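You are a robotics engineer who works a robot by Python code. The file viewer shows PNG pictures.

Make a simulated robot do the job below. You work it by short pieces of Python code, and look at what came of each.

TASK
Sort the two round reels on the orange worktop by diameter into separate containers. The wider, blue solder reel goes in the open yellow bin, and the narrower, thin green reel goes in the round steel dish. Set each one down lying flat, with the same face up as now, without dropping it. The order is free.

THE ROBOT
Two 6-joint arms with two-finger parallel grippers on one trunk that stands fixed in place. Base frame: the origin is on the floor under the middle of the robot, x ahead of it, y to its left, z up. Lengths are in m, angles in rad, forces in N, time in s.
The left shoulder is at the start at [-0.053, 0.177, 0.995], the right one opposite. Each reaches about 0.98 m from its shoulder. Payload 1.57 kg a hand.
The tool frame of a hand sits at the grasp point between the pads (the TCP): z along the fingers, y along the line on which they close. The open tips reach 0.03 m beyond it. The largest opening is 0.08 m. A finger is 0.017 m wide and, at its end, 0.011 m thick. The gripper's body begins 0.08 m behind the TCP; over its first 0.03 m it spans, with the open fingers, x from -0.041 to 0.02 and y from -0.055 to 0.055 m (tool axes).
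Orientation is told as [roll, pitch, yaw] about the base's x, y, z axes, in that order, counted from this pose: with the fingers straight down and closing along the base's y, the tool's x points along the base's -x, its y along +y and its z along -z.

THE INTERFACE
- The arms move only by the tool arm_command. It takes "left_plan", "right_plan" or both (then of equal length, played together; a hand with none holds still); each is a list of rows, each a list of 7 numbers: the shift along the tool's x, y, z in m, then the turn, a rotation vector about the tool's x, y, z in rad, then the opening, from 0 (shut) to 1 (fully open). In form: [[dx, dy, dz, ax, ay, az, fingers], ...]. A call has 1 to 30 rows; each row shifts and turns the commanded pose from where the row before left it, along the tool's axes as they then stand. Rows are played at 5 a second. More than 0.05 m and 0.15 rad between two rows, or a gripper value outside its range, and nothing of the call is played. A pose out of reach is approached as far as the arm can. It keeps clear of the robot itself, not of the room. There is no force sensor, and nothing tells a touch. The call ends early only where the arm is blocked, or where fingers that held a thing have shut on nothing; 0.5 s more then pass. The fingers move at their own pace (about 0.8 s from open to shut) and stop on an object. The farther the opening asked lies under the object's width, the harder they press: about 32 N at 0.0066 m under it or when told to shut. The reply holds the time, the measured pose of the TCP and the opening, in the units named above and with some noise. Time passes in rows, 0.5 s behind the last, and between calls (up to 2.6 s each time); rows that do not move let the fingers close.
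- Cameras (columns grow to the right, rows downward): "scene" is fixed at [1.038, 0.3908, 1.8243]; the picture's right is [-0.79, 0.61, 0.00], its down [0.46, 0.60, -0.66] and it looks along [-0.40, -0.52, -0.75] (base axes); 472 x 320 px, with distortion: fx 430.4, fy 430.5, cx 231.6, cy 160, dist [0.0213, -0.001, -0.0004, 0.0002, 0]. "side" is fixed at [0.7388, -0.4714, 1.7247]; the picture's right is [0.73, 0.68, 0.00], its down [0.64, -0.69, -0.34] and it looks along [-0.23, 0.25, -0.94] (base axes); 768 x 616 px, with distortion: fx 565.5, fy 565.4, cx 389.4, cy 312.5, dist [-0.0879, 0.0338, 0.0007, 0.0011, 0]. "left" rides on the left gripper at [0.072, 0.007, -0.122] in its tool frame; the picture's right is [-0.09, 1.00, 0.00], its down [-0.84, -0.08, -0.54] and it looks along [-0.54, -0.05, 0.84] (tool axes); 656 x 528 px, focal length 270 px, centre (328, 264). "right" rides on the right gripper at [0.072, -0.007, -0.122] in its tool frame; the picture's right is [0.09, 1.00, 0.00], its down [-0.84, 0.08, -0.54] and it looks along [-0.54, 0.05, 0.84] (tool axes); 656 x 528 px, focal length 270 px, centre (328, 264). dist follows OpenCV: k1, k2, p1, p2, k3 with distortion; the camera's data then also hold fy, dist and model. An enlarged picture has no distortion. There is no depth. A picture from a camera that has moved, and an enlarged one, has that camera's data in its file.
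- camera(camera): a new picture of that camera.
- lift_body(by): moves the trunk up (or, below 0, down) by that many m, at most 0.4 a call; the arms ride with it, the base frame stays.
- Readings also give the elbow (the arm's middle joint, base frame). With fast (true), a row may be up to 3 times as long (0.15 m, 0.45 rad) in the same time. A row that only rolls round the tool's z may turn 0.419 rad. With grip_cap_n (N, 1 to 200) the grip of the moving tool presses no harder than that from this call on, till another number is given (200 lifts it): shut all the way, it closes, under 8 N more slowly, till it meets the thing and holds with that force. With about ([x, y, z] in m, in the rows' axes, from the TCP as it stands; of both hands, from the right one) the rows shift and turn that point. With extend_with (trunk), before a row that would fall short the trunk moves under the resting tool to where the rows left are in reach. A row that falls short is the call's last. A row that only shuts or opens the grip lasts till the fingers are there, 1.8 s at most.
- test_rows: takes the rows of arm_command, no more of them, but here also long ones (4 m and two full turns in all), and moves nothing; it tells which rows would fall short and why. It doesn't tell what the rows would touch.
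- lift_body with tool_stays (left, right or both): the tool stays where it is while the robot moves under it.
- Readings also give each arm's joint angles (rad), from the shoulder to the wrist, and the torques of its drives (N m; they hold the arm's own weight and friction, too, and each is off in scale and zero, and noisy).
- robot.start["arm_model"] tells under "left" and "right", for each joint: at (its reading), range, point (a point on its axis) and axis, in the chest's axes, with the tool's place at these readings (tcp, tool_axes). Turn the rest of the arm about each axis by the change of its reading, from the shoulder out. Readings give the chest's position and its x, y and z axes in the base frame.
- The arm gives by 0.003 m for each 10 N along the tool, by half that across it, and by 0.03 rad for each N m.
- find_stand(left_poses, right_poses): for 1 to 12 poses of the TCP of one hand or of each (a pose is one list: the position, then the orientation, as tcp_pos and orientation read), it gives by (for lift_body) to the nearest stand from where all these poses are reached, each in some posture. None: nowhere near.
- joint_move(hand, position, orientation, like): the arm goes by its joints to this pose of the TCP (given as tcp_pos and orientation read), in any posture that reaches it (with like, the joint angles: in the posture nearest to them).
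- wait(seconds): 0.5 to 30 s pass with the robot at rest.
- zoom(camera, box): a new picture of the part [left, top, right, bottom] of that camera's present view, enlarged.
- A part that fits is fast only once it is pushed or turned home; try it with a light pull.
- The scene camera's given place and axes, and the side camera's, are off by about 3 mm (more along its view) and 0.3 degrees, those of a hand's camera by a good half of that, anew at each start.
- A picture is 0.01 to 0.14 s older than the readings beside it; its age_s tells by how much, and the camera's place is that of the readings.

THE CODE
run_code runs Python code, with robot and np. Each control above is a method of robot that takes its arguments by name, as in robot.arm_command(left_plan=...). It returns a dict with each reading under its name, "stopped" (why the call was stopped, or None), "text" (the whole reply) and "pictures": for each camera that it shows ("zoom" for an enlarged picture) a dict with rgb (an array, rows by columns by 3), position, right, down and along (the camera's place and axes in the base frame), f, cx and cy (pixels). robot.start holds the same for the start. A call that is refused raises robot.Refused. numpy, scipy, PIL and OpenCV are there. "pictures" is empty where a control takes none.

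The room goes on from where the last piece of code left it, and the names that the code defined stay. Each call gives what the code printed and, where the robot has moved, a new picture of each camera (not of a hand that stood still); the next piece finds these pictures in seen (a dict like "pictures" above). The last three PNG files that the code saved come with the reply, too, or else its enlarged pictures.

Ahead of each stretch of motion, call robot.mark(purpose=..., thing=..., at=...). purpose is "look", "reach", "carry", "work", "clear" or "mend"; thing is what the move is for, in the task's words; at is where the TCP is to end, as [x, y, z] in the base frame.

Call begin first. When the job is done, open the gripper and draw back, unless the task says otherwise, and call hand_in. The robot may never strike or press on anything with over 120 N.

Request:
begin()

```text
The code runs in /workdir/runs/start0.
clock: 0.0
left_tcp_pos: [0.4947, 0.0532, 1.0331]
left_orientation: [0.0, 0.0, 0.0]
left_gripper_width: 0.0799
left_joint angles: [-0.239, 0.312, 0.0, 1.555, -0.033, 1.435, 0.241]
left_joint torques: [-0.76, -16.83, -0.28, -8.57, 0.01, 0.07, -0.02]
left_elbow: [0.0943, 0.1514, 1.3052]
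right_tcp_pos: [0.3347, -0.3244, 1.0654]
right_orientation: [-0.001, 0.001, 0.0]
right_gripper_width: 0.08
right_joint angles: [0.407, -0.12, 0.0, 1.567, 0.056, 1.442, -0.41]
right_joint torques: [0.88, -10.87, -0.42, -9.41, -0.01, 0.03, 0.05]
right_elbow: [-0.0422, -0.161, 1.3391]
trunk travel left (down, up): [-0.278, 0.05]
chest position: [-0.0838, 0.0002, 0.9993]
chest axes: [[0.9902, 0.0, -0.1394], [0.0, 1.0, 0.0], [0.1394, 0.0, 0.9902]]
at 0 s; pictures: scene, right, left, side
```

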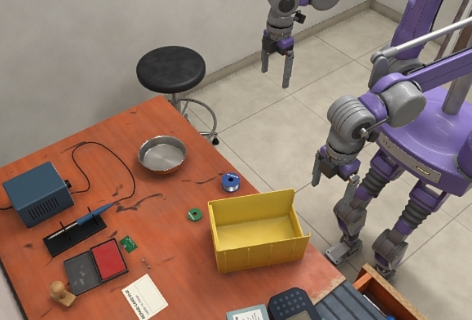

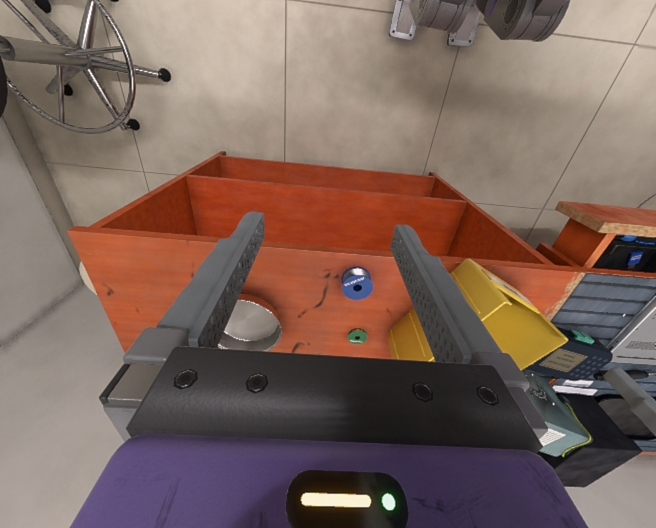

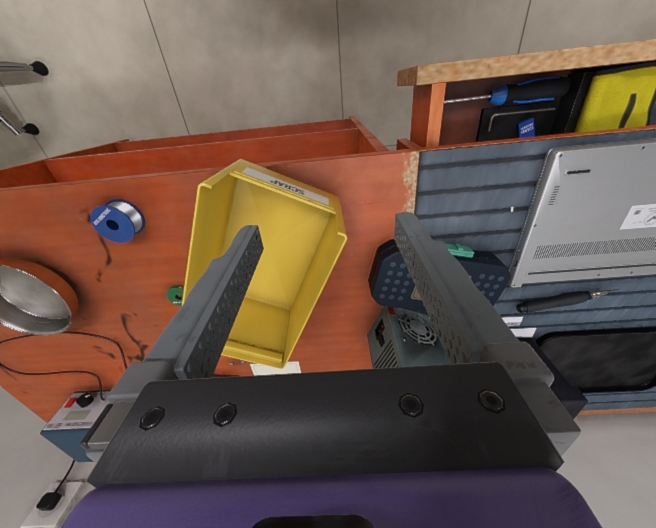

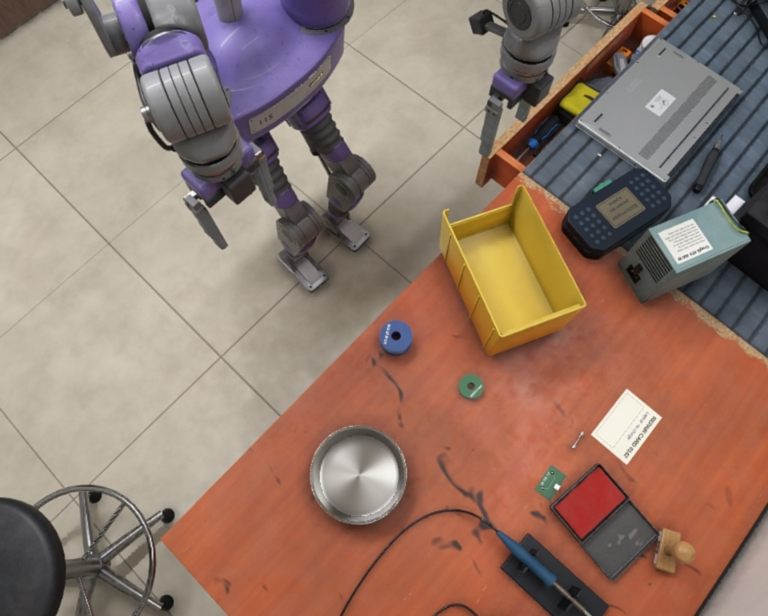

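```python
import cv2, json
from PIL import Image
S=robot.start
print(S.keys())
for k,p in S['pictures'].items():
    print(k,{a:(b if a!='rgb' else b.shape) for a,b in p.items()})
print(S['arm_model'])
z1=robot.zoom(camera='side',box=[360,300,500,420])
z2=robot.zoom(camera='scene',box=[175,160,255,230])
z3=robot.zoom(camera='right',box=[305,255,415,355])
for z in (z1,z2,z3):
    print({a:(b if a!='rgb' else b.shape) for a,b in z['pictures']['zoom'].items()})
```

```text
dict_keys(['stopped', 'text', 'clock', 'left_tcp_pos', 'left_orientation', 'left_gripper_width', 'left_joint angles', 'left_joint torques', 'left_elbow', 'right_tcp_pos', 'right_orientation', 'right_gripper_width', 'right_joint angles', 'right_joint torques', 'right_elbow', 'trunk travel left (down, up)', 'chest position', 'chest axes', 'pictures', 'arm_model'])
scene {'position': array([1.038 , 0.3908, 1.8243]), 'right': array([-0.7934,  0.6087,  0.    ]), 'down': array([ 0.4578,  0.5968, -0.659 ]), 'along': array([-0.4011, -0.5228, -0.7522]), 'f': 430.4, 'cx': 231.6, 'cy': 160.0, 'fy': 430.5, 'dist': array([ 0.0213, -0.001 , -0.0004,  0.0002,  0.    ]), 'model': 'radial', 'age_s': 0.115, 'rgb': (320, 472, 3)}
right {'position': array([ 0.2641, -0.3312,  1.1869]), 'right': array([-9.110e-02,  9.958e-01,  9.000e-04]), 'down': array([0.837 , 0.0761, 0.5418]), 'along': array([ 0.5395,  0.0501, -0.8405]), 'f': 269.5, 'cx': 328.0, 'cy': 264.0, 'age_s': 0.025, 'rgb': (528, 656, 3)}
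left {'position': array([0.4245, 0.0599, 1.1547]), 'right': array([ 0.0926,  0.9957, -0.0024]), 'down': array([ 0.837 , -0.0765,  0.542 ]), 'along': array([ 0.5395, -0.0522, -0.8404]), 'f': 269.5, 'cx': 328.0, 'cy': 264.0, 'age_s': 0.026, 'rgb': (528, 656, 3)}
side {'position': array([ 0.7388, -0.4714,  1.7247]), 'right': array([0.734 , 0.6792, 0.    ]), 'down': array([ 0.6393, -0.6909, -0.3375]), 'along': array([-0.2292,  0.2477, -0.9413]), 'f': 565.5, 'cx': 389.4, 'cy': 312.5, 'fy': 565.4, 'dist': array([-0.0879,  0.0338,  0.0007,  0.0011,  0.    ]), 'model': 'radial', 'age_s': 0.116, 'rgb': (616, 768, 3)}
{'left': {'at': [-0.23946, 0.31189, 0.0, 1.55596, -0.03334, 1.43484, 0.24173], 'range': [[-2.25147, 2.25147], [-0.90757, 1.46608], [0.0, 0.0], [0.48869, 2.9147], [-2.86234, 2.86234], [-2.00713, 2.00713], [-3.00197, 3.00197]], 'point': [[0.03, 0.1766, -0.1619], [0.03, 0.1766, 0.0], [0.0607, 0.1691, 0.098], [0.1323, 0.1516, 0.3267], [0.44, 0.0765, 0.3314], [0.5372, 0.0528, 0.3314], [0.5462, 0.0528, 0.267]], 'axis': [[0.0, 0.0, 1.0], [0.0, 0.0, 0.0], [0.0, 0.0, 0.0], [0.0, 0.0, 0.0], [-0.9715, 0.2371, 0.0], [0.237, 0.9709, 0.0334], [-0.1394, 0.0, 0.9902]], 'slides': [False, False, False, False, False, False, False], 'tcp': [0.5679, 0.0528, 0.1135], 'tool_axes': [[-0.9902, 0.0, -0.1394], [0.0, 1.0, 0.0], [0.1394, 0.0, -0.9902]]}, 'right': {'at': [0.40736, -0.11973, 0.0, 1.56765, 0.05568, 1.44234, -0.41103], 'range': [[-2.25147, 2.25147], [-0.90757, 1.46608], [0.0, 0.0], [0.48869, 2.9147], [-2.86234, 2.86234], [-2.00713, 2.00713], [-3.00197, 3.00197]], 'point': [[0.03, -0.1766, -0.1619], [0.03, -0.1766, 0.0], [0.0187, -0.1717, 0.1022], [-0.0077, -0.1603, 0.3407], [0.2832, -0.2858, 0.3417], [0.375, -0.3255, 0.3417], [0.3841, -0.3255, 0.2773]], 'axis': [[0.0, 0.0, -1.0], [0.0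, 0.0, 0.0], [0.0, 0.0, 0.0], [0.0, 0.0, 0.0], [0.9182, -0.3962, 0.0], [0.3956, 0.9167, 0.0557], [0.1395, 0.0, -0.9902]], 'slides': [False, False, False, False, False, False, False], 'tcp': [0.4057, -0.3255, 0.1239], 'tool_axes': [[-0.9902, 0.0, -0.1395], [0.0, 1.0, 0.0], [0.1395, 0.0, -0.9902]]}}
{'position': array([ 0.7388, -0.4714,  1.7247]), 'right': array([0.734 , 0.6792, 0.    ]), 'down': array([ 0.6393, -0.6909, -0.3375]), 'along': array([-0.2292,  0.2477, -0.9413]), 'f': 2879.0, 'cx': 175.9, 'cy': 64.0, 'age_s': 0.116, 'rgb': (614, 768, 3)}
{'position': array([1.038 , 0.3908, 1.8243]), 'right': array([-0.7934,  0.6087,  0.    ]), 'down': array([ 0.4578,  0.5968, -0.659 ]), 'along': array([-0.4011, -0.5228, -0.7522]), 'f': 1961.7, 'cx': 311.6, 'cy': -0.1, 'age_s': 0.115, 'rgb': (319, 472, 3)}
{'position': array([ 0.2641, -0.3312,  1.1869]), 'right': array([-9.110e-02,  9.958e-01,  9.000e-04]), 'down': array([0.837 , 0.0761, 0.5418]), 'along': array([ 0.5395,  0.0501, -0.8405]), 'f': 1423.0, 'cx': 159.0, 'cy': 47.5, 'age_s': 0.025, 'rgb': (528, 656, 3)}
at 0 s; pictures: 002_zoom.png, 003_zoom.png, 004_zoom.png
```

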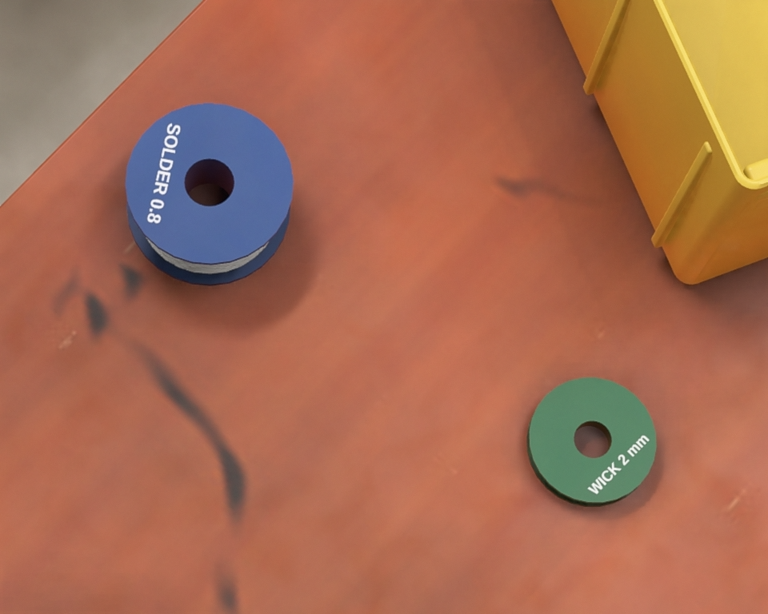

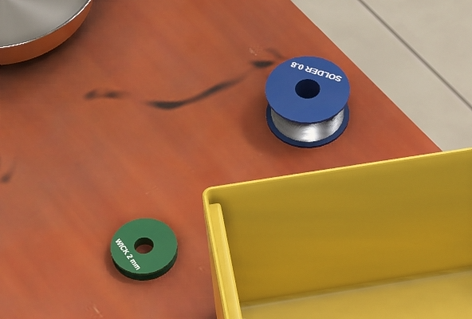

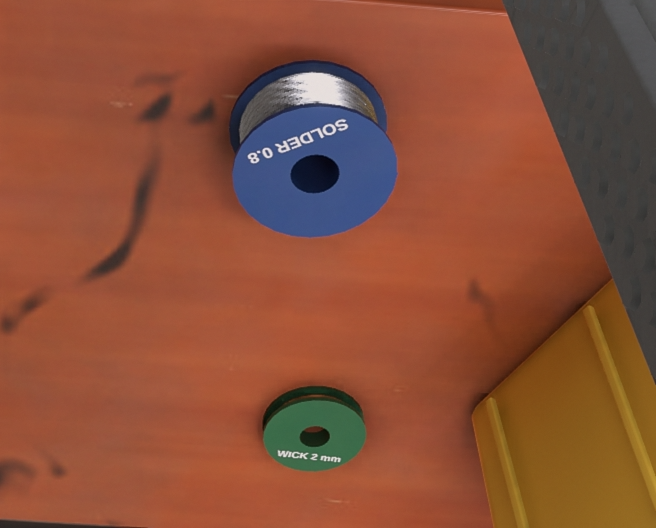

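```python
def ray(p,uv):
    u,v=uv
    if 'dist' in p:
        K=np.array([[p['f'],0,p['cx']],[0,p.get('fy',p['f']),p['cy']],[0,0,1]])
        x,y=cv2.undistortPoints(np.array([[[u,v]]],float),K,np.array(p['dist'])).ravel()
    else:
        x=(u-p['cx'])/p['f']; y=(v-p['cy'])/p['f']
    d=x*np.array(p['right'])+y*np.array(p['down'])+np.array(p['along'])
    return np.array(p['position']),d/np.linalg.norm(d)
def tri(*obs):
    A=np.zeros((3,3));b=np.zeros(3);R=[]
    for p,uv in obs:
        o,d=ray(p,uv);M=np.eye(3)-np.outer(d,d);A+=M;b+=M@o;R.append((o,M))
    X=np.linalg.solve(A,b)
    return X.round(4),[round(float(np.linalg.norm(M@(X-o))),4) for o,M in R]
def onz(p,uv,z):
    o,d=ray(p,uv);return o+d*(z-o[2])/d[2]
def proj(p,X):
    X=np.array(X,float)-p['position']
    x,y,z=X@p['right'],X@p['down'],X@p['along']
    x/=z;y/=z
    if 'dist' in p:
        k1,k2,p1,p2,k3=p['dist'];r=x*x+y*y;s=1+k1*r+k2*r*r+k3*r**3
        x,y=x*s+2*p1*x*y+p2*(r+2*x*x),y*s+p1*(r+2*y*y)+2*p2*x*y
    return np.stack([p['cx']+p['f']*x,p['cy']+p.get('fy',p['f'])*y],-1)
Z=lambda cam,box: robot.zoom(camera=cam,box=box)['pictures']['zoom']
a1,a2,a3=[z['pictures']['zoom'] for z in (z1,z2,z3)]
print('blue',tri((a1,(209.5,182.5)),(a2,(307.5,89)),(a3,(315,173.5))))
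print('green',tri((a1,(592.5,439)),(a2,(144,245.5)),(a3,(314.7,436))))
b1=Z('side',[420,170,610,370]);b2=Z('scene',[195,175,325,285]);b3=Z('left',[150,140,400,390])
```

```text
blue (array([ 0.5503, -0.253 ,  0.8113]), [0.0028, 0.0026, 0.0005])
green (array([ 0.6986, -0.2283,  0.7907]), [0.0026, 0.0023, 0.0006])
at 0 s; pictures: 005_zoom.png, 006_zoom.png, 007_zoom.png
```

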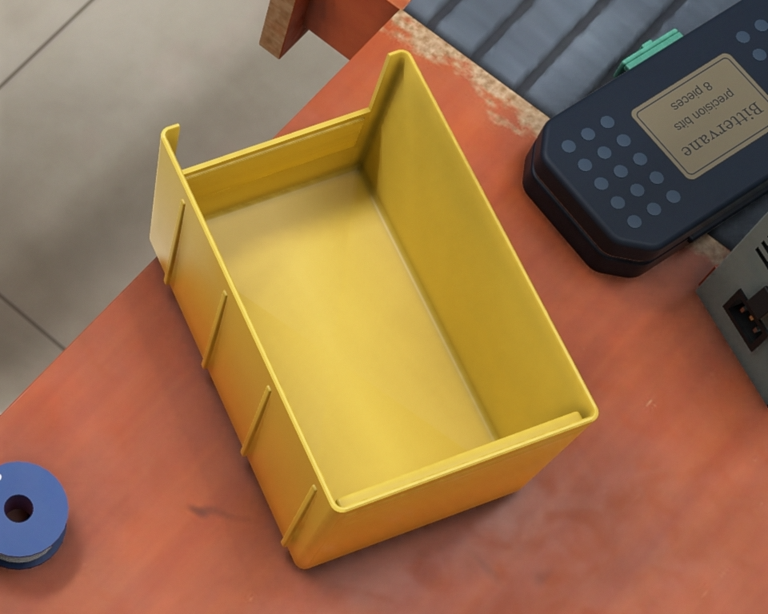

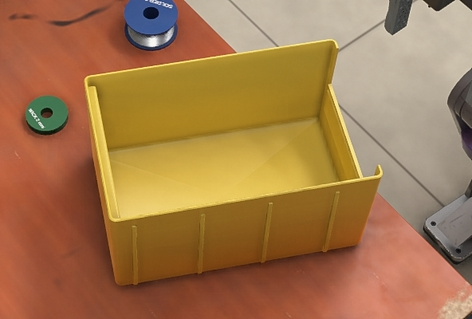

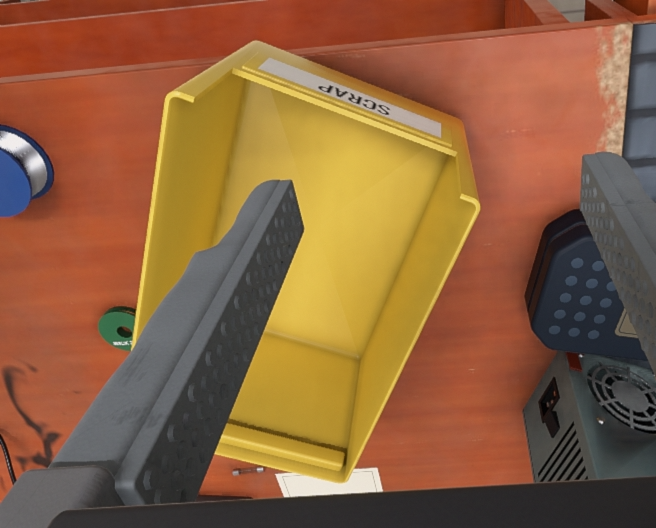

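```python
print('A',tri((b1,(338,511)),(b2,(86,79))))
print('B',tri((b1,(597,417)),(b2,(110,222)),(b3,(345,482))))
print('C',tri((b1,(163,130)),(b2,(336,43)),(b3,(168,95))))
print('D',tri((b1,(406,52)),(b2,(381,177)),(b3,(478,204))))
print('Bbot',tri((b1,(517,491)),(b2,(118,285))))
print('floor in B',tri((b3,(360,358)),(b1,(505,465))))
print('mark',tri((a1,(97,315)),(a2,(262,64)),(a3,(157,106))))
print('mark2',tri((a1,(131,282)),(a3,(204,113))))
c1=Z('side',[295,410,425,540]);c2=Z('scene',[125,120,200,190]);c3=Z('left',[0,190,170,350])
```

```text
A (array([ 0.6884, -0.1681,  0.9067]), [0.0024, 0.0024])
B (array([ 0.7555, -0.0383,  0.9073]), [0.0019, 0.0014, 0.0015])
C (array([ 0.4838, -0.063 ,  0.9085]), [0.0024, 0.0042, 0.0026])
D (array([0.5499, 0.0658, 0.9075]), [0.0023, 0.0026, 0.0015])
Bbot (array([ 0.7494, -0.0417,  0.7813]), [0.0025, 0.0025])
floor in B (array([ 0.7391, -0.0397,  0.7987]), [0.0034, 0.0034])
mark (array([ 0.5481, -0.3065,  0.7831]), [0.003, 0.0025, 0.0011])
mark2 (array([ 0.551 , -0.2898,  0.7798]), [0.001, 0.001])
at 0 s; pictures: 008_zoom.png, 009_zoom.png, 010_zoom.png
```

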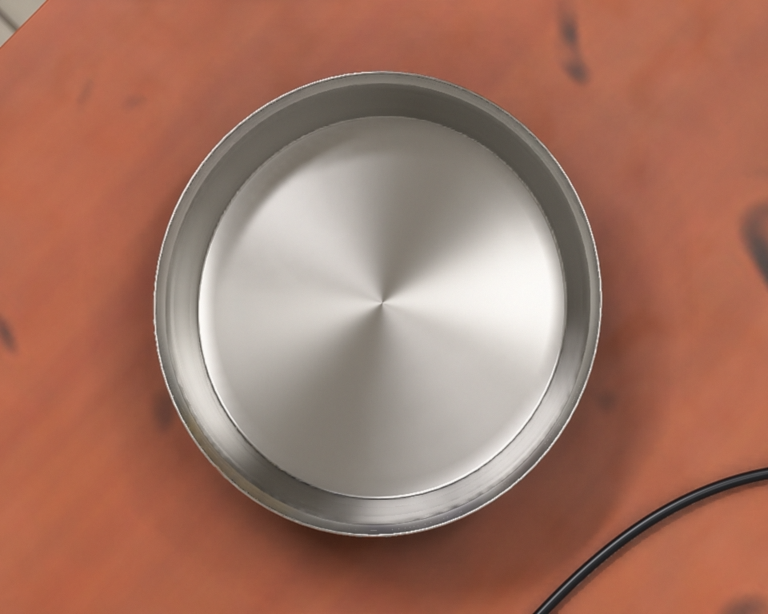

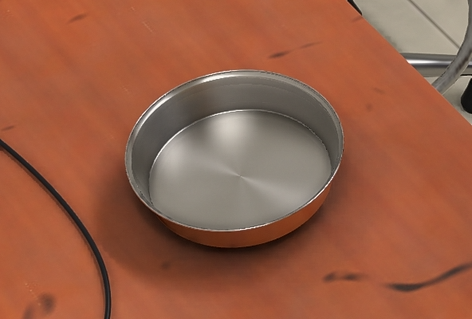

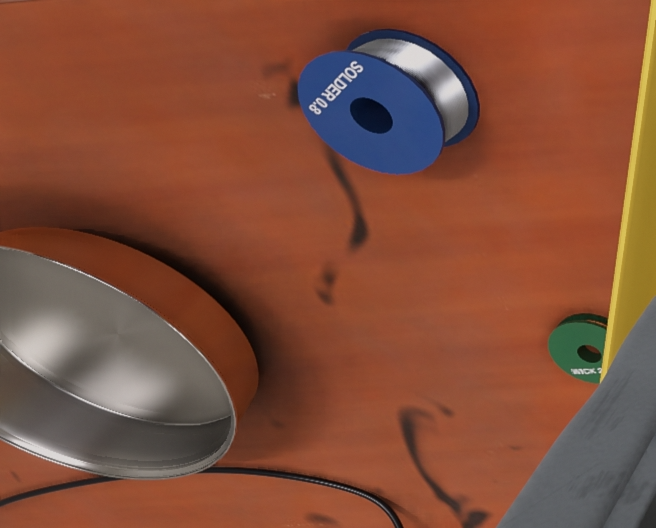

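```python
from scipy.optimize import least_squares
from scipy.spatial.transform import Rotation as Rot
obs={
'blue':[('side',a1,(209.5,182.5)),('scene',a2,(307.5,89)),('right',a3,(315,173.5)),('left',c3,(371,115))],
'green':[('side',a1,(592.5,439)),('scene',a2,(144,245.5)),('right',a3,(314.7,436)),('left',c3,(590,353.5))],
'dish':[('side',c1,(382,302)),('scene',c2,(239,175))],
'A':[('side',b1,(338,511)),('scene',b2,(86,79))],
'B':[('side',b1,(597,417)),('scene',b2,(110,222)),('left',b3,(345,482))],
'D':[('side',b1,(406,52)),('scene',b2,(381,177)),('left',b3,(478,204))],
'mark':[('side',a1,(97,315)),('scene',a2,(262,64)),('right',a3,(157,106))],
}
sig={'blue':.0003,'green':.0003,'dish':.0005,'A':.002,'B':.002,'D':.002,'mark':.0015}
cams=['side','scene','right','left'];names=list(obs)
def adj(p,c):
    q=dict(p);R=Rot.from_rotvec(c[3:]).as_matrix()
    q['position']=p['position']+c[:3]
    for k in('right','down','along'):q[k]=R@p[k]
    return q
def res(x):
    C=x[:24].reshape(4,6);P=x[24:].reshape(-1,3);r=[]
    for i,n in enumerate(names):
        for c,p,uv in obs[n]:
            o,d=ray(adj(p,C[cams.index(c)]),uv);e=P[i]-o;r+=list((e-d*(e@d))/sig[n])
    for i in range(4):
        s=1 if i<2 else .6
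        r+=list(C[i,:3]/(.003*s))+list(C[i,3:]/(.004*s))
    return np.array(r)
x0=np.r_[np.zeros(24),np.concatenate([tri(*[(p,uv) for c,p,uv in obs[n]])[0] for n in names])]
sol=least_squares(res,x0);CC=dict(zip(cams,sol.x[:24].reshape(4,6)));PP=dict(zip(names,sol.x[24:].reshape(-1,3)))
print(sol.cost);print({k:v.round(4) for k,v in CC.items()})
for k,v in PP.items():print(k,v.round(4))
A1,A2,A3=adj(a1,CC['side']),adj(a2,CC['scene']),adj(a3,CC['right'])
C1,C2,C3=adj(c1,CC['side']),adj(c2,CC['scene']),adj(c3,CC['left'])
print('blue d',np.linalg.norm(onz(A1,(125.5,183),PP['blue'][2])-onz(A1,(293.5,183),PP['blue'][2])))
print('green d',np.linalg.norm(onz(A1,(529,439),PP['green'][2])-onz(A1,(657,439),PP['green'][2])))
def circ(c,r,z,n=60):
    t=np.linspace(0,2*np.pi,n,endpoint=False);return np.c_[c[0]+r*np.cos(t),c[1]+r*np.sin(t),np.full(n,z)]
def over(p,sets,s=1):
    im=cv2.resize(p['rgb'],None,fx=s,fy=s,interpolation=cv2.INTER_CUBIC).copy()
    for X in sets:
        for u,v in proj(p,X):
            if abs(u)<5000 and abs(v)<5000: cv2.circle(im,(int(round(u*s)),int(round(v*s))),1,(0,255,255),-1)
    return im
def fitc(ob,c,z0,r0):
    f=lambda x:[np.linalg.norm(onz(p,uv,x[0])[:2]-c[:2])-x[1] for p,uv in ob]
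    s=least_squares(f,[z0,r0]);return s.x.round(4),np.round(s.fun,4)
print('rim',fitc([(C1,(154,310)),(C1,(602,300)),(C1,(380,72)),(C1,(378,537)),(C2,(236,70)),(C2,(125,160)),(C2,(344,142)),(C2,(226,232)),(C3,(150,479)),(C3,(236,425))],PP['dish'],.82,.07))
print('floor',fitc([(C1,(199,310)),(C1,(567,300)),(C1,(384,116)),(C1,(380,498)),(C2,(245,109)),(C2,(149,180)),(C3,(170,425))],PP['dish'],.78,.06))
print('bluebot',fitc([(A1,(210,285)),(A2,(307,148)),(A3,(310,60)),(A3,(230,125)),(C3,(480,105)),(C3,(390,29))],PP['blue'],.78,.027))
print('greenbot',fitc([(A1,(592,507)),(A2,(144,281)),(A3,(315,386)),(C3,(585,313))],PP['green'],.78,.021))
for p,uv in [(A2,(144,281)),(A3,(315,386)),(C3,(585,313))]:
    print(least_squares(lambda x:np.linalg.norm(onz(p,uv,x[0])[:2]-PP['green'][:2])-.021,[.78]).x)
```

```text
3.0865146551705647
{'side': array([-0.    ,  0.0007,  0.0009,  0.001 ,  0.0016, -0.0019]), 'scene': array([ 0.0009, -0.0004, -0.0009,  0.0005, -0.0014,  0.0009]), 'right': array([ 0.    ,  0.0001,  0.0013,  0.0005, -0.0019,  0.0012]), 'left': array([-0.0003, -0.0002, -0.0013,  0.0004,  0.0009, -0.0006])}
blue [ 0.5517 -0.2518  0.8119]
green [ 0.7    -0.227   0.7916]
dish [ 0.6624 -0.4593  0.7974]
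A [ 0.6896 -0.1669  0.9069]
B [ 0.7562 -0.0377  0.9061]
D [0.5504 0.0665 0.907 ]
mark [ 0.5495 -0.3054  0.7837]
blue d 0.05584775333182619
green d 0.04215738016264008
rim (array([0.8253, 0.0746]), array([-0.0001, -0.0001, -0.0004,  0.0001,  0.0006, -0.0002,  0.0004,
        0.0003, -0.0004, -0.0003]))
floor (array([0.7973, 0.063 ]), array([-0.0001,  0.0004,  0.0001, -0.    ,  0.0002, -0.0005, -0.0001]))
bluebot (array([0.7838, 0.0273]), array([ 0.0003,  0.0001, -0.0006, -0.0003,  0.0004,  0.    ]))
greenbot (array([0.7844, 0.0212]), array([-0.0001,  0.0004, -0.0001, -0.0001]))
[0.78351339]
[0.7843562]
[0.78434949]
at 0 s; pictures: none, as the robot has not moved
```

```python
d1=Z('side',[445,205,575,335]);d2=Z('scene',[205,185,315,260]);d3=Z('left',[185,155,360,330])
def enh(p,name):
    lab=cv2.cvtColor(p['rgb'],cv2.COLOR_RGB2LAB)
    lab[...,0]=cv2.createCLAHE(4,(4,4)).apply(lab[...,0])
    Image.fromarray(cv2.cvtColor(lab,cv2.COLOR_LAB2RGB)).save(name)
enh(d1,'d1.png');enh(d2,'d2.png');enh(d3,'d3.png')
```

```text
at 0 s; pictures: d1.png, d2.png, d3.png
```

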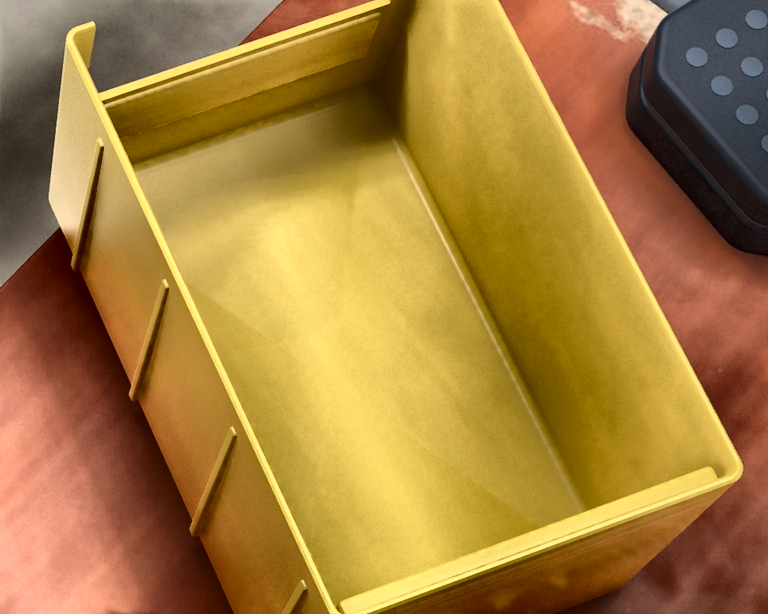

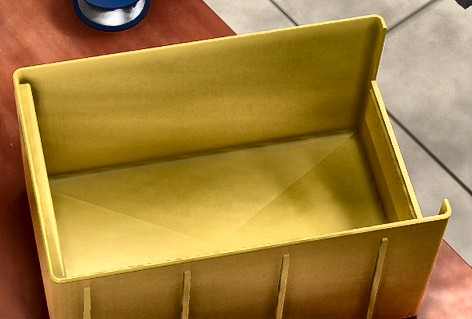

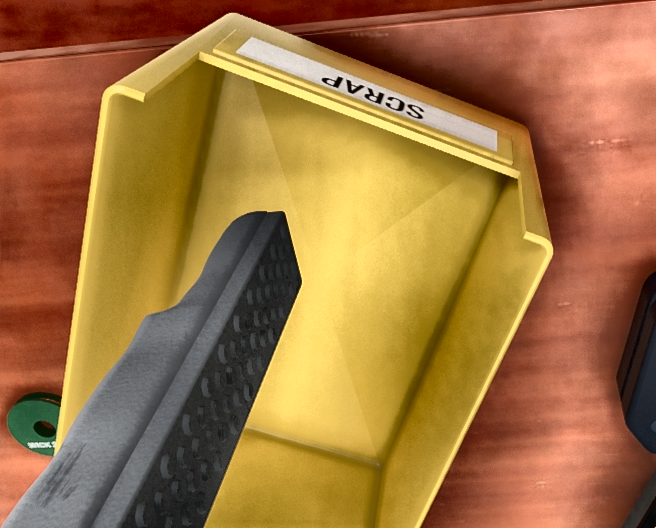

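```python
D1,D2,D3=adj(d1,CC['side']),adj(d2,CC['scene']),adj(d3,CC['left'])
B1,B2,B3=adj(b1,CC['side']),adj(b2,CC['scene']),adj(b3,CC['left'])
ub=(PP['B']-PP['D'])[:2];ub/=np.linalg.norm(ub);vb=np.array([-ub[1],ub[0]])
cb=(PP['A']+PP['D'])[:2]/2
print('centre',cb,'ang',np.arctan2(ub[1],ub[0]))
loc=lambda X:np.array([(X[:2]-cb)@ub,(X[:2]-cb)@vb,X[2]]).round(4)
for k in 'ABD':print(k,loc(PP[k]))
for z in (.78,.785,.79,.795,.80):
    print(z,'+y',[loc(onz(p,uv,z))[:2].tolist() for p,uv in[(D1,(405,140)),(D1,(587,505)),(D3,(384,462)),(D3,(505,178))]])
    print(z,'-y',[loc(onz(p,uv,z))[:2].tolist() for p,uv in[(D2,(52,178)),(D2,(355,130)),(D3,(222,72)),(D3,(178,270))]])
    print(z,'front',[loc(onz(p,uv,z))[:2].tolist() for p,uv in[(D1,(137,166)),(D1,(372,84)),(D2,(357,132)),(D2,(388,220))]],'back',[loc(onz(p,uv,z))[:2].tolist() for p,uv in[(D3,(247,429)),(D3,(380,465))]])
print('lip',loc(tri((D1,(104,97)),(D2,(372,82)),(D3,(202,55)))[0]))
print('bottom corners',loc(onz(B1,(303,568),.783)),loc(onz(B1,(517,491),.783)),loc(onz(B2,(118,285),.783)),loc(onz(B2,(358,244),.783)))
```

```text
centre [ 0.61997144 -0.05019765] ang -0.46849649637869645
A [ 0.1148 -0.0727  0.9069]
B [0.1159 0.0727 0.9061]
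D [-0.1148  0.0727  0.907 ]
0.78 +y [[-0.088, 0.0735], [0.0778, 0.073], [0.1145, 0.0691], [-0.0836, 0.0692]]
0.78 -y [[0.0955, -0.0746], [-0.1129, -0.0743], [-0.0839, -0.0694], [0.0265, -0.0706]]
0.78 front [[-0.1149, -0.0315], [-0.1157, 0.0717], [-0.1138, -0.0725], [-0.1153, -0.0024]] back [[0.1195, -0.0143], [0.1177, 0.0675]]
0.785 +y [[-0.086, 0.0715], [0.079, 0.0709], [0.11, 0.0683], [-0.0855, 0.0684]]
0.785 -y [[0.0958, -0.0715], [-0.1116, -0.0712], [-0.0858, -0.0683], [0.0231, -0.0695]]
0.785 front [[-0.1127, -0.0331], [-0.1135, 0.0696], [-0.1125, -0.0693], [-0.1139, 0.0004]] back [[0.1149, -0.014], [0.1132, 0.0668]]
0.79 +y [[-0.084, 0.0694], [0.0801, 0.0688], [0.1054, 0.0675], [-0.0874, 0.0676]]
0.79 -y [[0.0962, -0.0683], [-0.1102, -0.068], [-0.0877, -0.0672], [0.0197, -0.0685]]
0.79 front [[-0.1106, -0.0346], [-0.1114, 0.0676], [-0.1111, -0.0662], [-0.1125, 0.0032]] back [[0.1103, -0.0136], [0.1086, 0.066]]
0.795 +y [[-0.0819, 0.0673], [0.0813, 0.0667], [0.1009, 0.0667], [-0.0893, 0.0668]]
0.795 -y [[0.0966, -0.0652], [-0.1088, -0.0649], [-0.0895, -0.0662], [0.0164, -0.0674]]
0.795 front [[-0.1084, -0.0361], [-0.1092, 0.0655], [-0.1097, -0.0631], [-0.1111, 0.006]] back [[0.1057, -0.0133], [0.104, 0.0652]]
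0.8 +y [[-0.0799, 0.0652], [0.0824, 0.0646], [0.0963, 0.0659], [-0.0912, 0.066]]
0.8 -y [[0.097, -0.062], [-0.1074, -0.0617], [-0.0914, -0.0651], [0.013, -0.0663]]
0.8 front [[-0.1062, -0.0377], [-0.107, 0.0634], [-0.1083, -0.0599], [-0.1097, 0.0088]] back [[0.1011, -0.013], [0.0994, 0.0644]]
lip [-0.1134 -0.0586  0.8569]
bottom corners [ 0.1117 -0.0678  0.783 ] [0.1129 0.0673 0.783 ] [0.1119 0.0681 0.783 ] [-0.1119  0.0687  0.783 ]
at 0 s; pictures: none, as the robot has not moved
```

```python
def ldist(pa,a,b,pb,pts,z):
    P,Q=onz(pa,a,z)[:2],onz(pa,b,z)[:2];n=np.array([-(Q-P)[1],(Q-P)[0]]);n/=np.linalg.norm(n)
    return [round(float((onz(pb,q,z)[:2]-P)@n),4) for q in pts]
for z in(.783,.787,.791,.795,.799):
    print(z,ldist(D2,(225,235),(350,138),D3,[(255,85),(300,235)],z),ldist(D2,(225,235),(350,138),D1,[(190,288),(290,345)],z),ldist(D3,(335,340),(377,455),D1,[(410,420),(540,515)],z))
def fs(**k):
    try: return robot.find_stand(**k)['text']
    except robot.Refused as e: return 'REF '+str(e)
pb=[[.552,-.252,.816,0,0,-.47],[.552,-.252,.98,0,0,-.47],[.62,-.05,.98,0,0,-.47],[.62,-.05,.825,0,0,-.47]]
pg=[[.70,-.227,.814,0,0,0],[.70,-.227,.95,0,0,0],[.662,-.459,.9,0,0,0],[.662,-.459,.828,0,0,0]]
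print('L blue',fs(left_poses=pb));print('R blue',fs(right_poses=pb));print('R green',fs(right_poses=pg));print('both',fs(left_poses=pb,right_poses=pg))
```

```text
0.783 [-0.0003, 0.0003] [-0.0038, -0.0091] [0.0123, 0.0091]
0.787 [0.0, 0.0006] [-0.0004, -0.0056] [0.009, 0.0058]
0.791 [0.0003, 0.0009] [0.0031, -0.0022] [0.0057, 0.0025]
0.795 [0.0006, 0.0011] [0.0065, 0.0013] [0.0024, -0.0008]
0.799 [0.0008, 0.0014] [0.0099, 0.0047] [-0.0009, -0.0041]
L blue by: None
R blue by: 0.0
R green by: None
both by: None
at 0 s; pictures: scene, side
```

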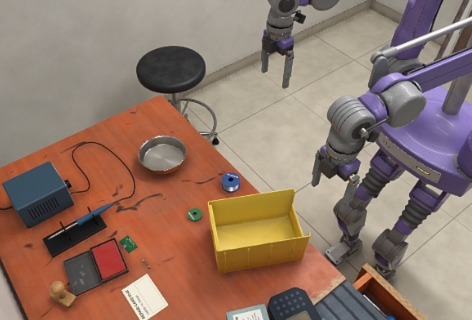

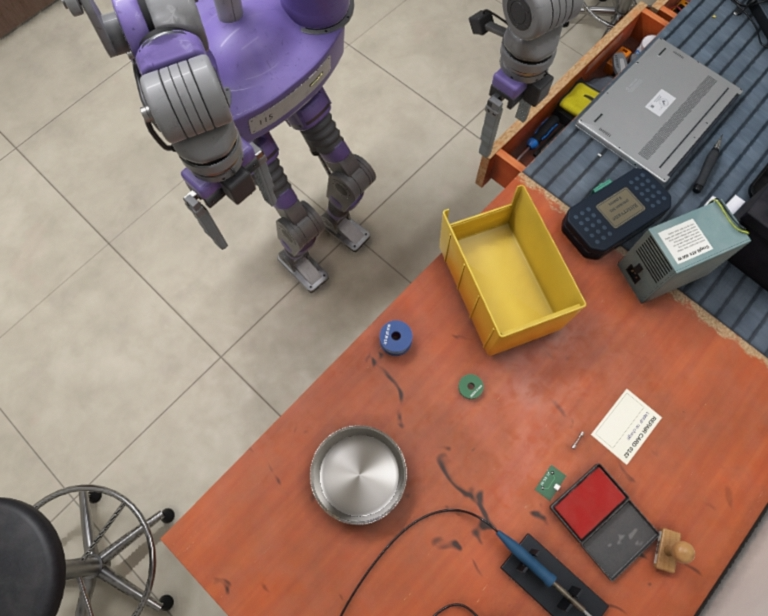

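```python
for p in pg+[[.70,-.227,.87,0,0,0],[.662,-.459,.87,0,0,0],[.645,-.452,.828,0,0,0],[.645,-.452,.875,0,0,0]]:
    print(p[:3],[(pit,fs(right_poses=[p[:3]+[0,pit,0]])) for pit in (0,-.1,-.2,-.3,.1)])
for p in pb: print('L',p,fs(left_poses=[p]))
def Rtool(o):
    return Rot.from_euler('xyz',o).as_matrix()@np.diag([-1.,1,-1])
def row(p0,R0,p1,R1,g):
    return list(R0.T@(np.array(p1)-p0))+list(Rot.from_matrix(R0.T@R1).as_rotvec())+[g]
p0=np.array(S['right_tcp_pos']);R0=Rtool(S['right_orientation'])
for p in pg:
    print(robot.test_rows(right_plan=[row(p0,R0,p[:3],Rtool(p[3:]),1)])['text'])
```

```text
[0.7, -0.227, 0.814] [(0, 'by: None'), (-0.1, 'by: None'), (-0.2, 'by: 0.0'), (-0.3, 'by: 0.0'), (0.1, 'by: None')]
[0.7, -0.227, 0.95] [(0, 'by: None'), (-0.1, 'by: None'), (-0.2, 'by: None'), (-0.3, 'by: 0.0'), (0.1, 'by: None')]
[0.662, -0.459, 0.9] [(0, 'by: None'), (-0.1, 'by: None'), (-0.2, 'by: None'), (-0.3, 'by: 0.0'), (0.1, 'by: None')]
[0.662, -0.459, 0.828] [(0, 'by: None'), (-0.1, 'by: None'), (-0.2, 'by: None'), (-0.3, 'by: 0.0'), (0.1, 'by: None')]
[0.7, -0.227, 0.87] [(0, 'by: None'), (-0.1, 'by: None'), (-0.2, 'by: 0.0'), (-0.3, 'by: 0.0'), (0.1, 'by: None')]
[0.662, -0.459, 0.87] [(0, 'by: None'), (-0.1, 'by: None'), (-0.2, 'by: None'), (-0.3, 'by: 0.0'), (0.1, 'by: None')]
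[0.645, -0.452, 0.828] [(0, 'by: None'), (-0.1, 'by: None'), (-0.2, 'by: 0.0'), (-0.3, 'by: 0.0'), (0.1, 'by: None')]
[0.645, -0.452, 0.875] [(0, 'by: None'), (-0.1, 'by: None'), (-0.2, 'by: 0.0'), (-0.3, 'by: 0.0'), (0.1, 'by: None')]
L [0.552, -0.252, 0.816, 0, 0, -0.47] by: None
L [0.552, -0.252, 0.98, 0, 0, -0.47] by: None
L [0.62, -0.05, 0.98, 0, 0, -0.47] by: None
L [0.62, -0.05, 0.825, 0, 0, -0.47] by: 0.0
every row is in reach
right hand would fall short: row 1 (row 1: the arm is stretched; short by 0.029 m and 0.0 rad; the last pose is in reach with the trunk moved by 0.05 m; with extend_with the robot looks for a place from which the rows are in reach)
right hand would fall short: row 1 (row 1: the arm is stretched; short by 0.031 m and 0.0 rad; the last pose is in reach with the trunk moved by 0.05 m; with extend_with the robot looks for a place from which the rows are in reach)
right hand would fall short: row 1 (row 1: the arm is stretched; short by 0.019 m and 0.0 rad; the last pose is in reach with the trunk moved by 0.05 m; with extend_with the robot looks for a place from which the rows are in reach)
at 0 s; pictures: scene, side
```

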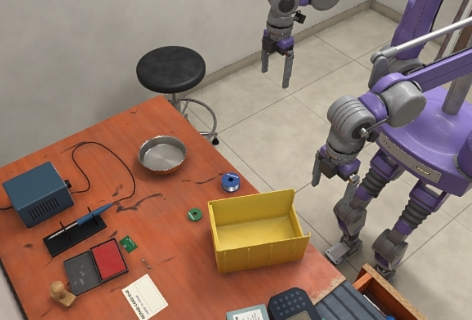

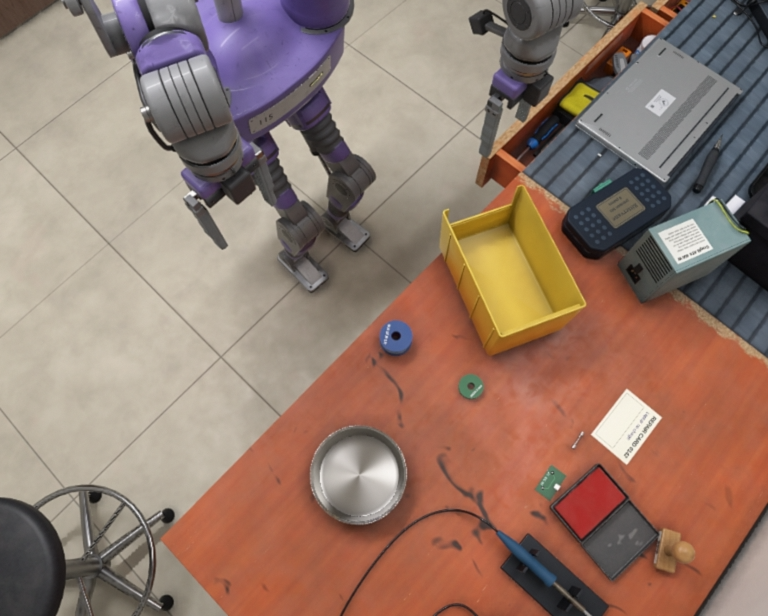

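```python
e1=Z('side',[430,0,630,170]);e2=Z('scene',[290,90,410,215]);e3=Z('scene',[235,0,335,100])
def box(p,R,x,y,z,n=12):
    P=[]
    for t in np.linspace(0,1,n):
        for i in(0,1):
            for j in(0,1):
                P+=[[x[0]+t*(x[1]-x[0]),y[i],z[j]],[x[i],y[0]+t*(y[1]-y[0]),z[j]],[x[i],y[j],z[0]+t*(z[1]-z[0])]]
    return np.array(P)@R.T+p
pl=np.array(S['left_tcp_pos']);Rl=Rtool(S['left_orientation'])
for n,e,c,p,R in(('e1',e1,'side',pl,Rl),('e2',e2,'scene',pl,Rl),('e3',e3,'scene',p0,R0)):
    Image.fromarray(over(adj(e,CC[c]),[box(p,R,(-.041,.02),(-.055,.055),(-.08,-.11)),box(p,R,(-.0085,.0085),(-.04,.04),(.03,.03),2),box(p,R,(.072,.072),(0,0),(-.122,-.122),2)],1 if c=='side' else 2)).save(n+'.png')
```

```text
at 0 s; pictures: e1.png, e2.png, e3.png
```

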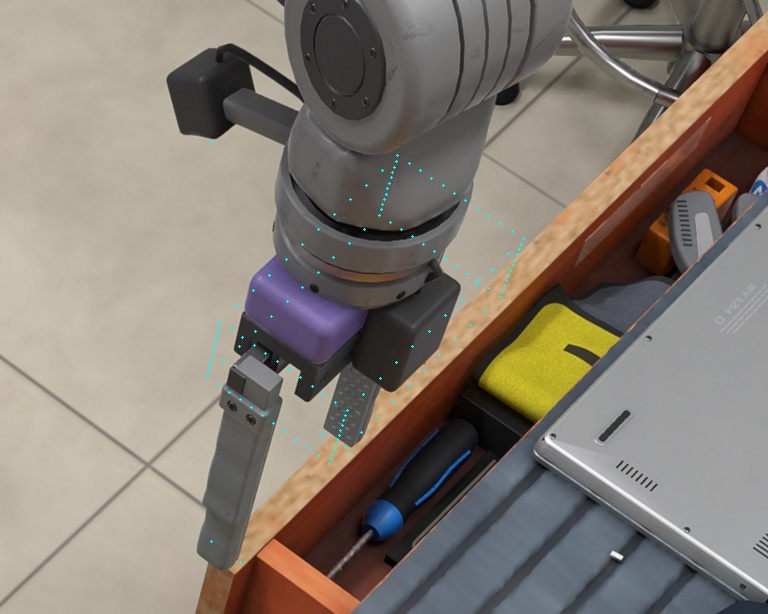

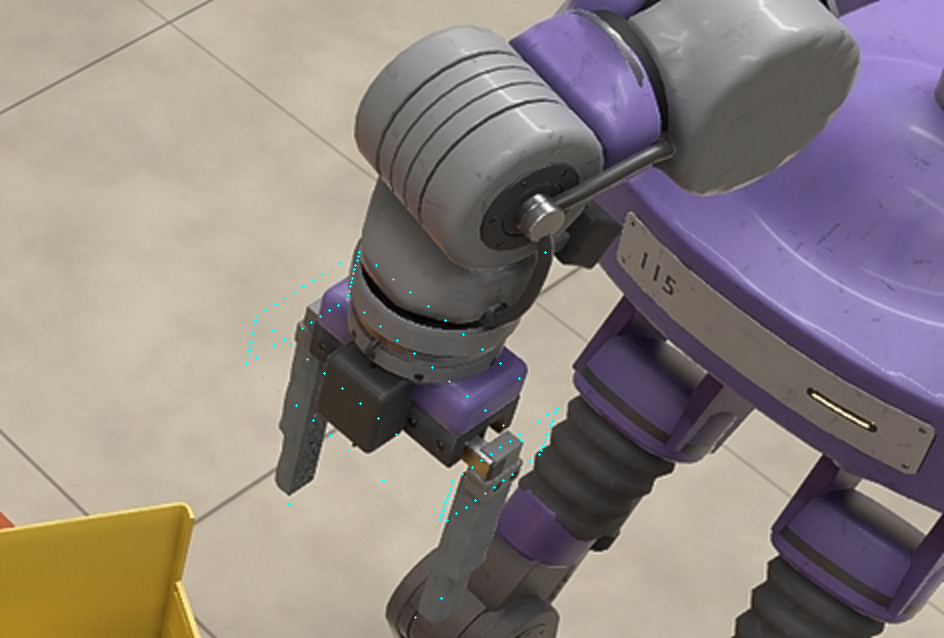

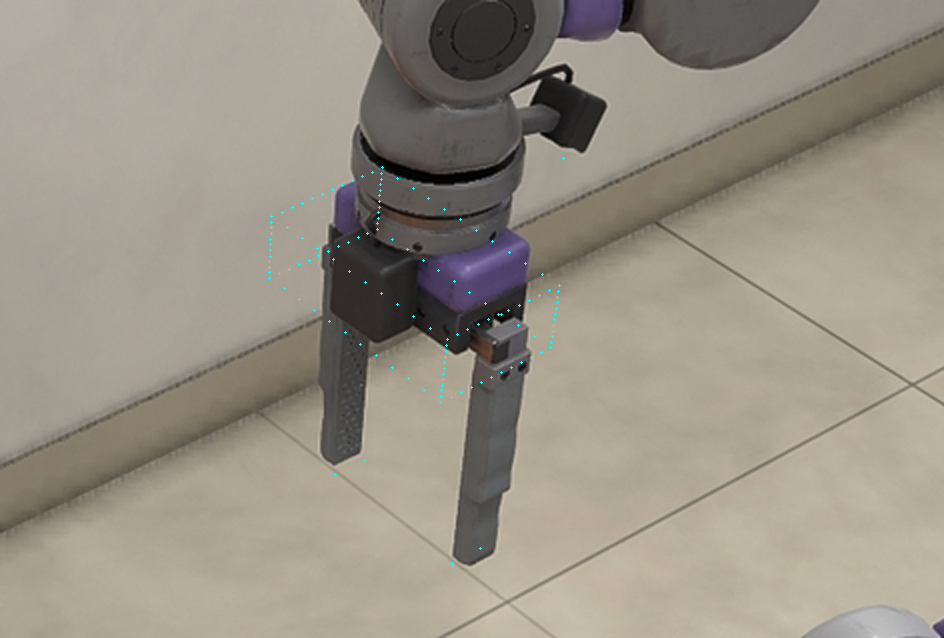

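```python
f1=Z('right',[225,190,435,290])
print({a:(b if a!='rgb' else b.shape) for a,b in f1.items()})
pts=np.array([[x,y,z] for x in(-.0085,.0085) for y in(-.04,.04) for z in(.03,.025,.02,.01,0)])@R0.T+p0
Image.fromarray(over(f1,[pts],2)).save('f1.png')
```

```text
{'position': array([ 0.2641, -0.3312,  1.1869]), 'right': array([-9.110e-02,  9.958e-01,  9.000e-04]), 'down': array([0.837 , 0.0761, 0.5418]), 'along': array([ 0.5395,  0.0501, -0.8405]), 'f': 841.9, 'cx': 321.8, 'cy': 339.0, 'age_s': 0.025, 'rgb': (528, 656, 3)}
at 0 s; pictures: f1.png
```

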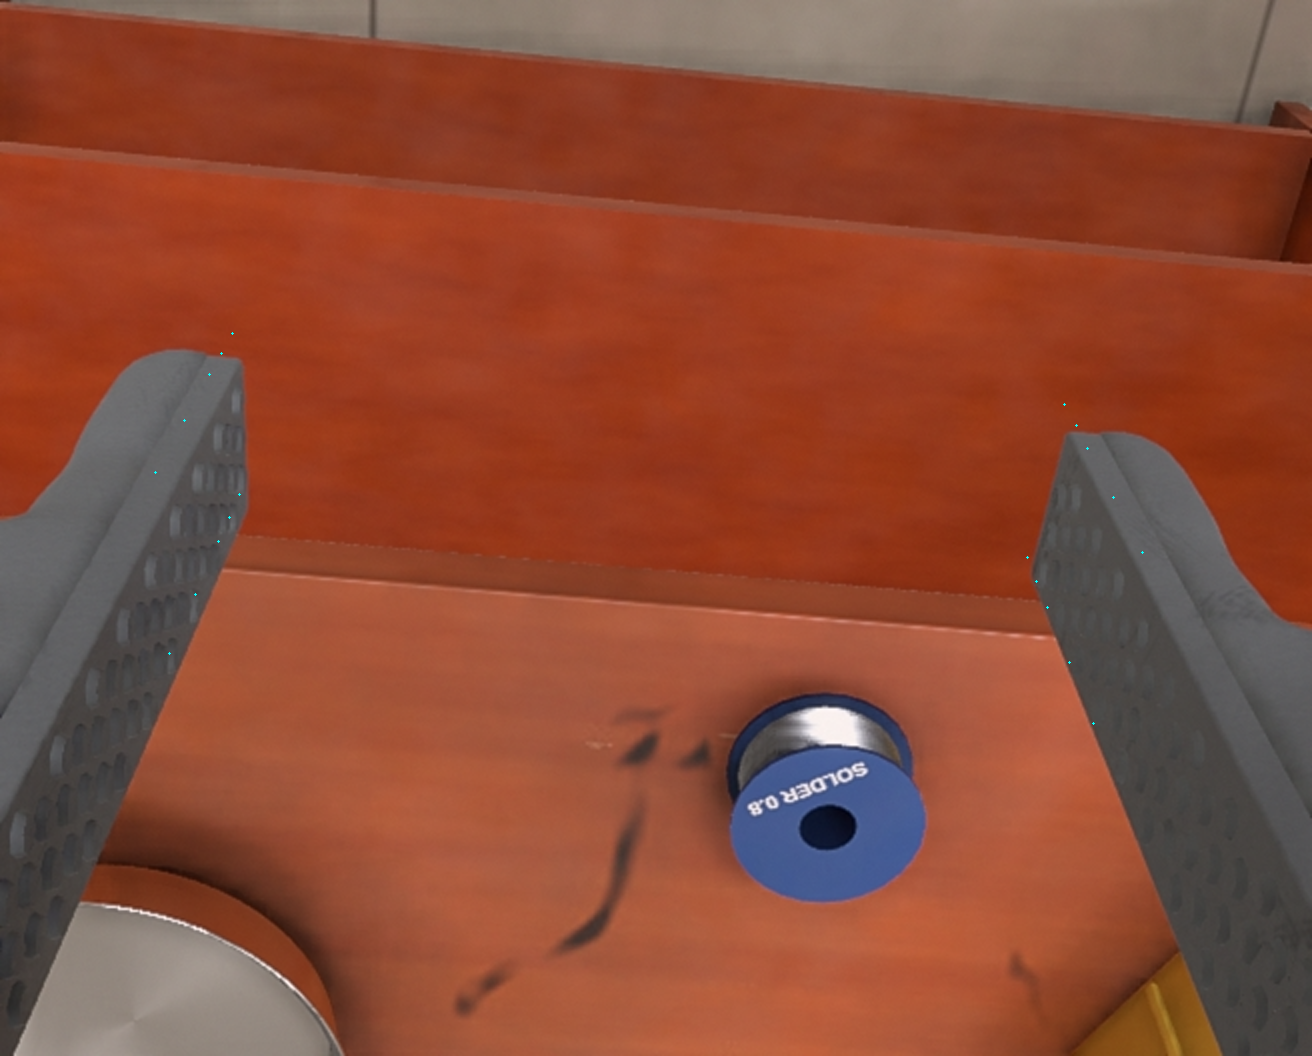

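```python
def tl(p,uv,P,R):
    o,d=ray(p,uv);return R.T@(o-P),R.T@d
for w in(.08,.079,.078):
  for A_,B_ in(((241,360),(1070,434)),((247,510),(1032,576))):
    o,da=tl(f1,np.array(A_)/2,p0,R0);_,db=tl(f1,np.array(B_)/2,p0,R0)
    da/=da[2];db/=db[2];t=w/(db[1]-da[1]);print(w,(o+t*da).round(4),(o+t*db).round(4))
g1=Z('scene',[250,50,310,100]);g2=Z('left',[0,0,656,528]);g3=Z('right',[570,340,656,430]);g4=Z('side',[450,90,550,175])
def fing(p,R,w=.08):
    return [box(p,R,(-.0085,.0085),(s*w/2,s*(w/2+.011)),(.03,.0),4) for s in(-1,1)]
Image.fromarray(over(adj(g1,CC['scene']),fing(p0,R0),2)).save('g1.png')
Image.fromarray(over(adj(g3,CC['right']),fing(pl,Rl),1)).save('g3.png')
Image.fromarray(over(adj(g4,CC['side']),fing(pl,Rl),1)).save('g4.png')
```

```text
0.08 [ 0.0062 -0.0391  0.029 ] [0.0058 0.0409 0.029 ]
0.08 [-0.01   -0.0392  0.0295] [-0.0103  0.0408  0.0295]
0.079 [ 0.0071 -0.0387  0.0271] [0.0066 0.0403 0.0271]
0.079 [-0.009  -0.0388  0.0276] [-0.0093  0.0402  0.0276]
0.078 [ 0.0079 -0.0383  0.0252] [0.0075 0.0397 0.0252]
0.078 [-0.008  -0.0384  0.0257] [-0.0083  0.0396  0.0257]
at 0 s; pictures: g1.png, g3.png, g4.png
```

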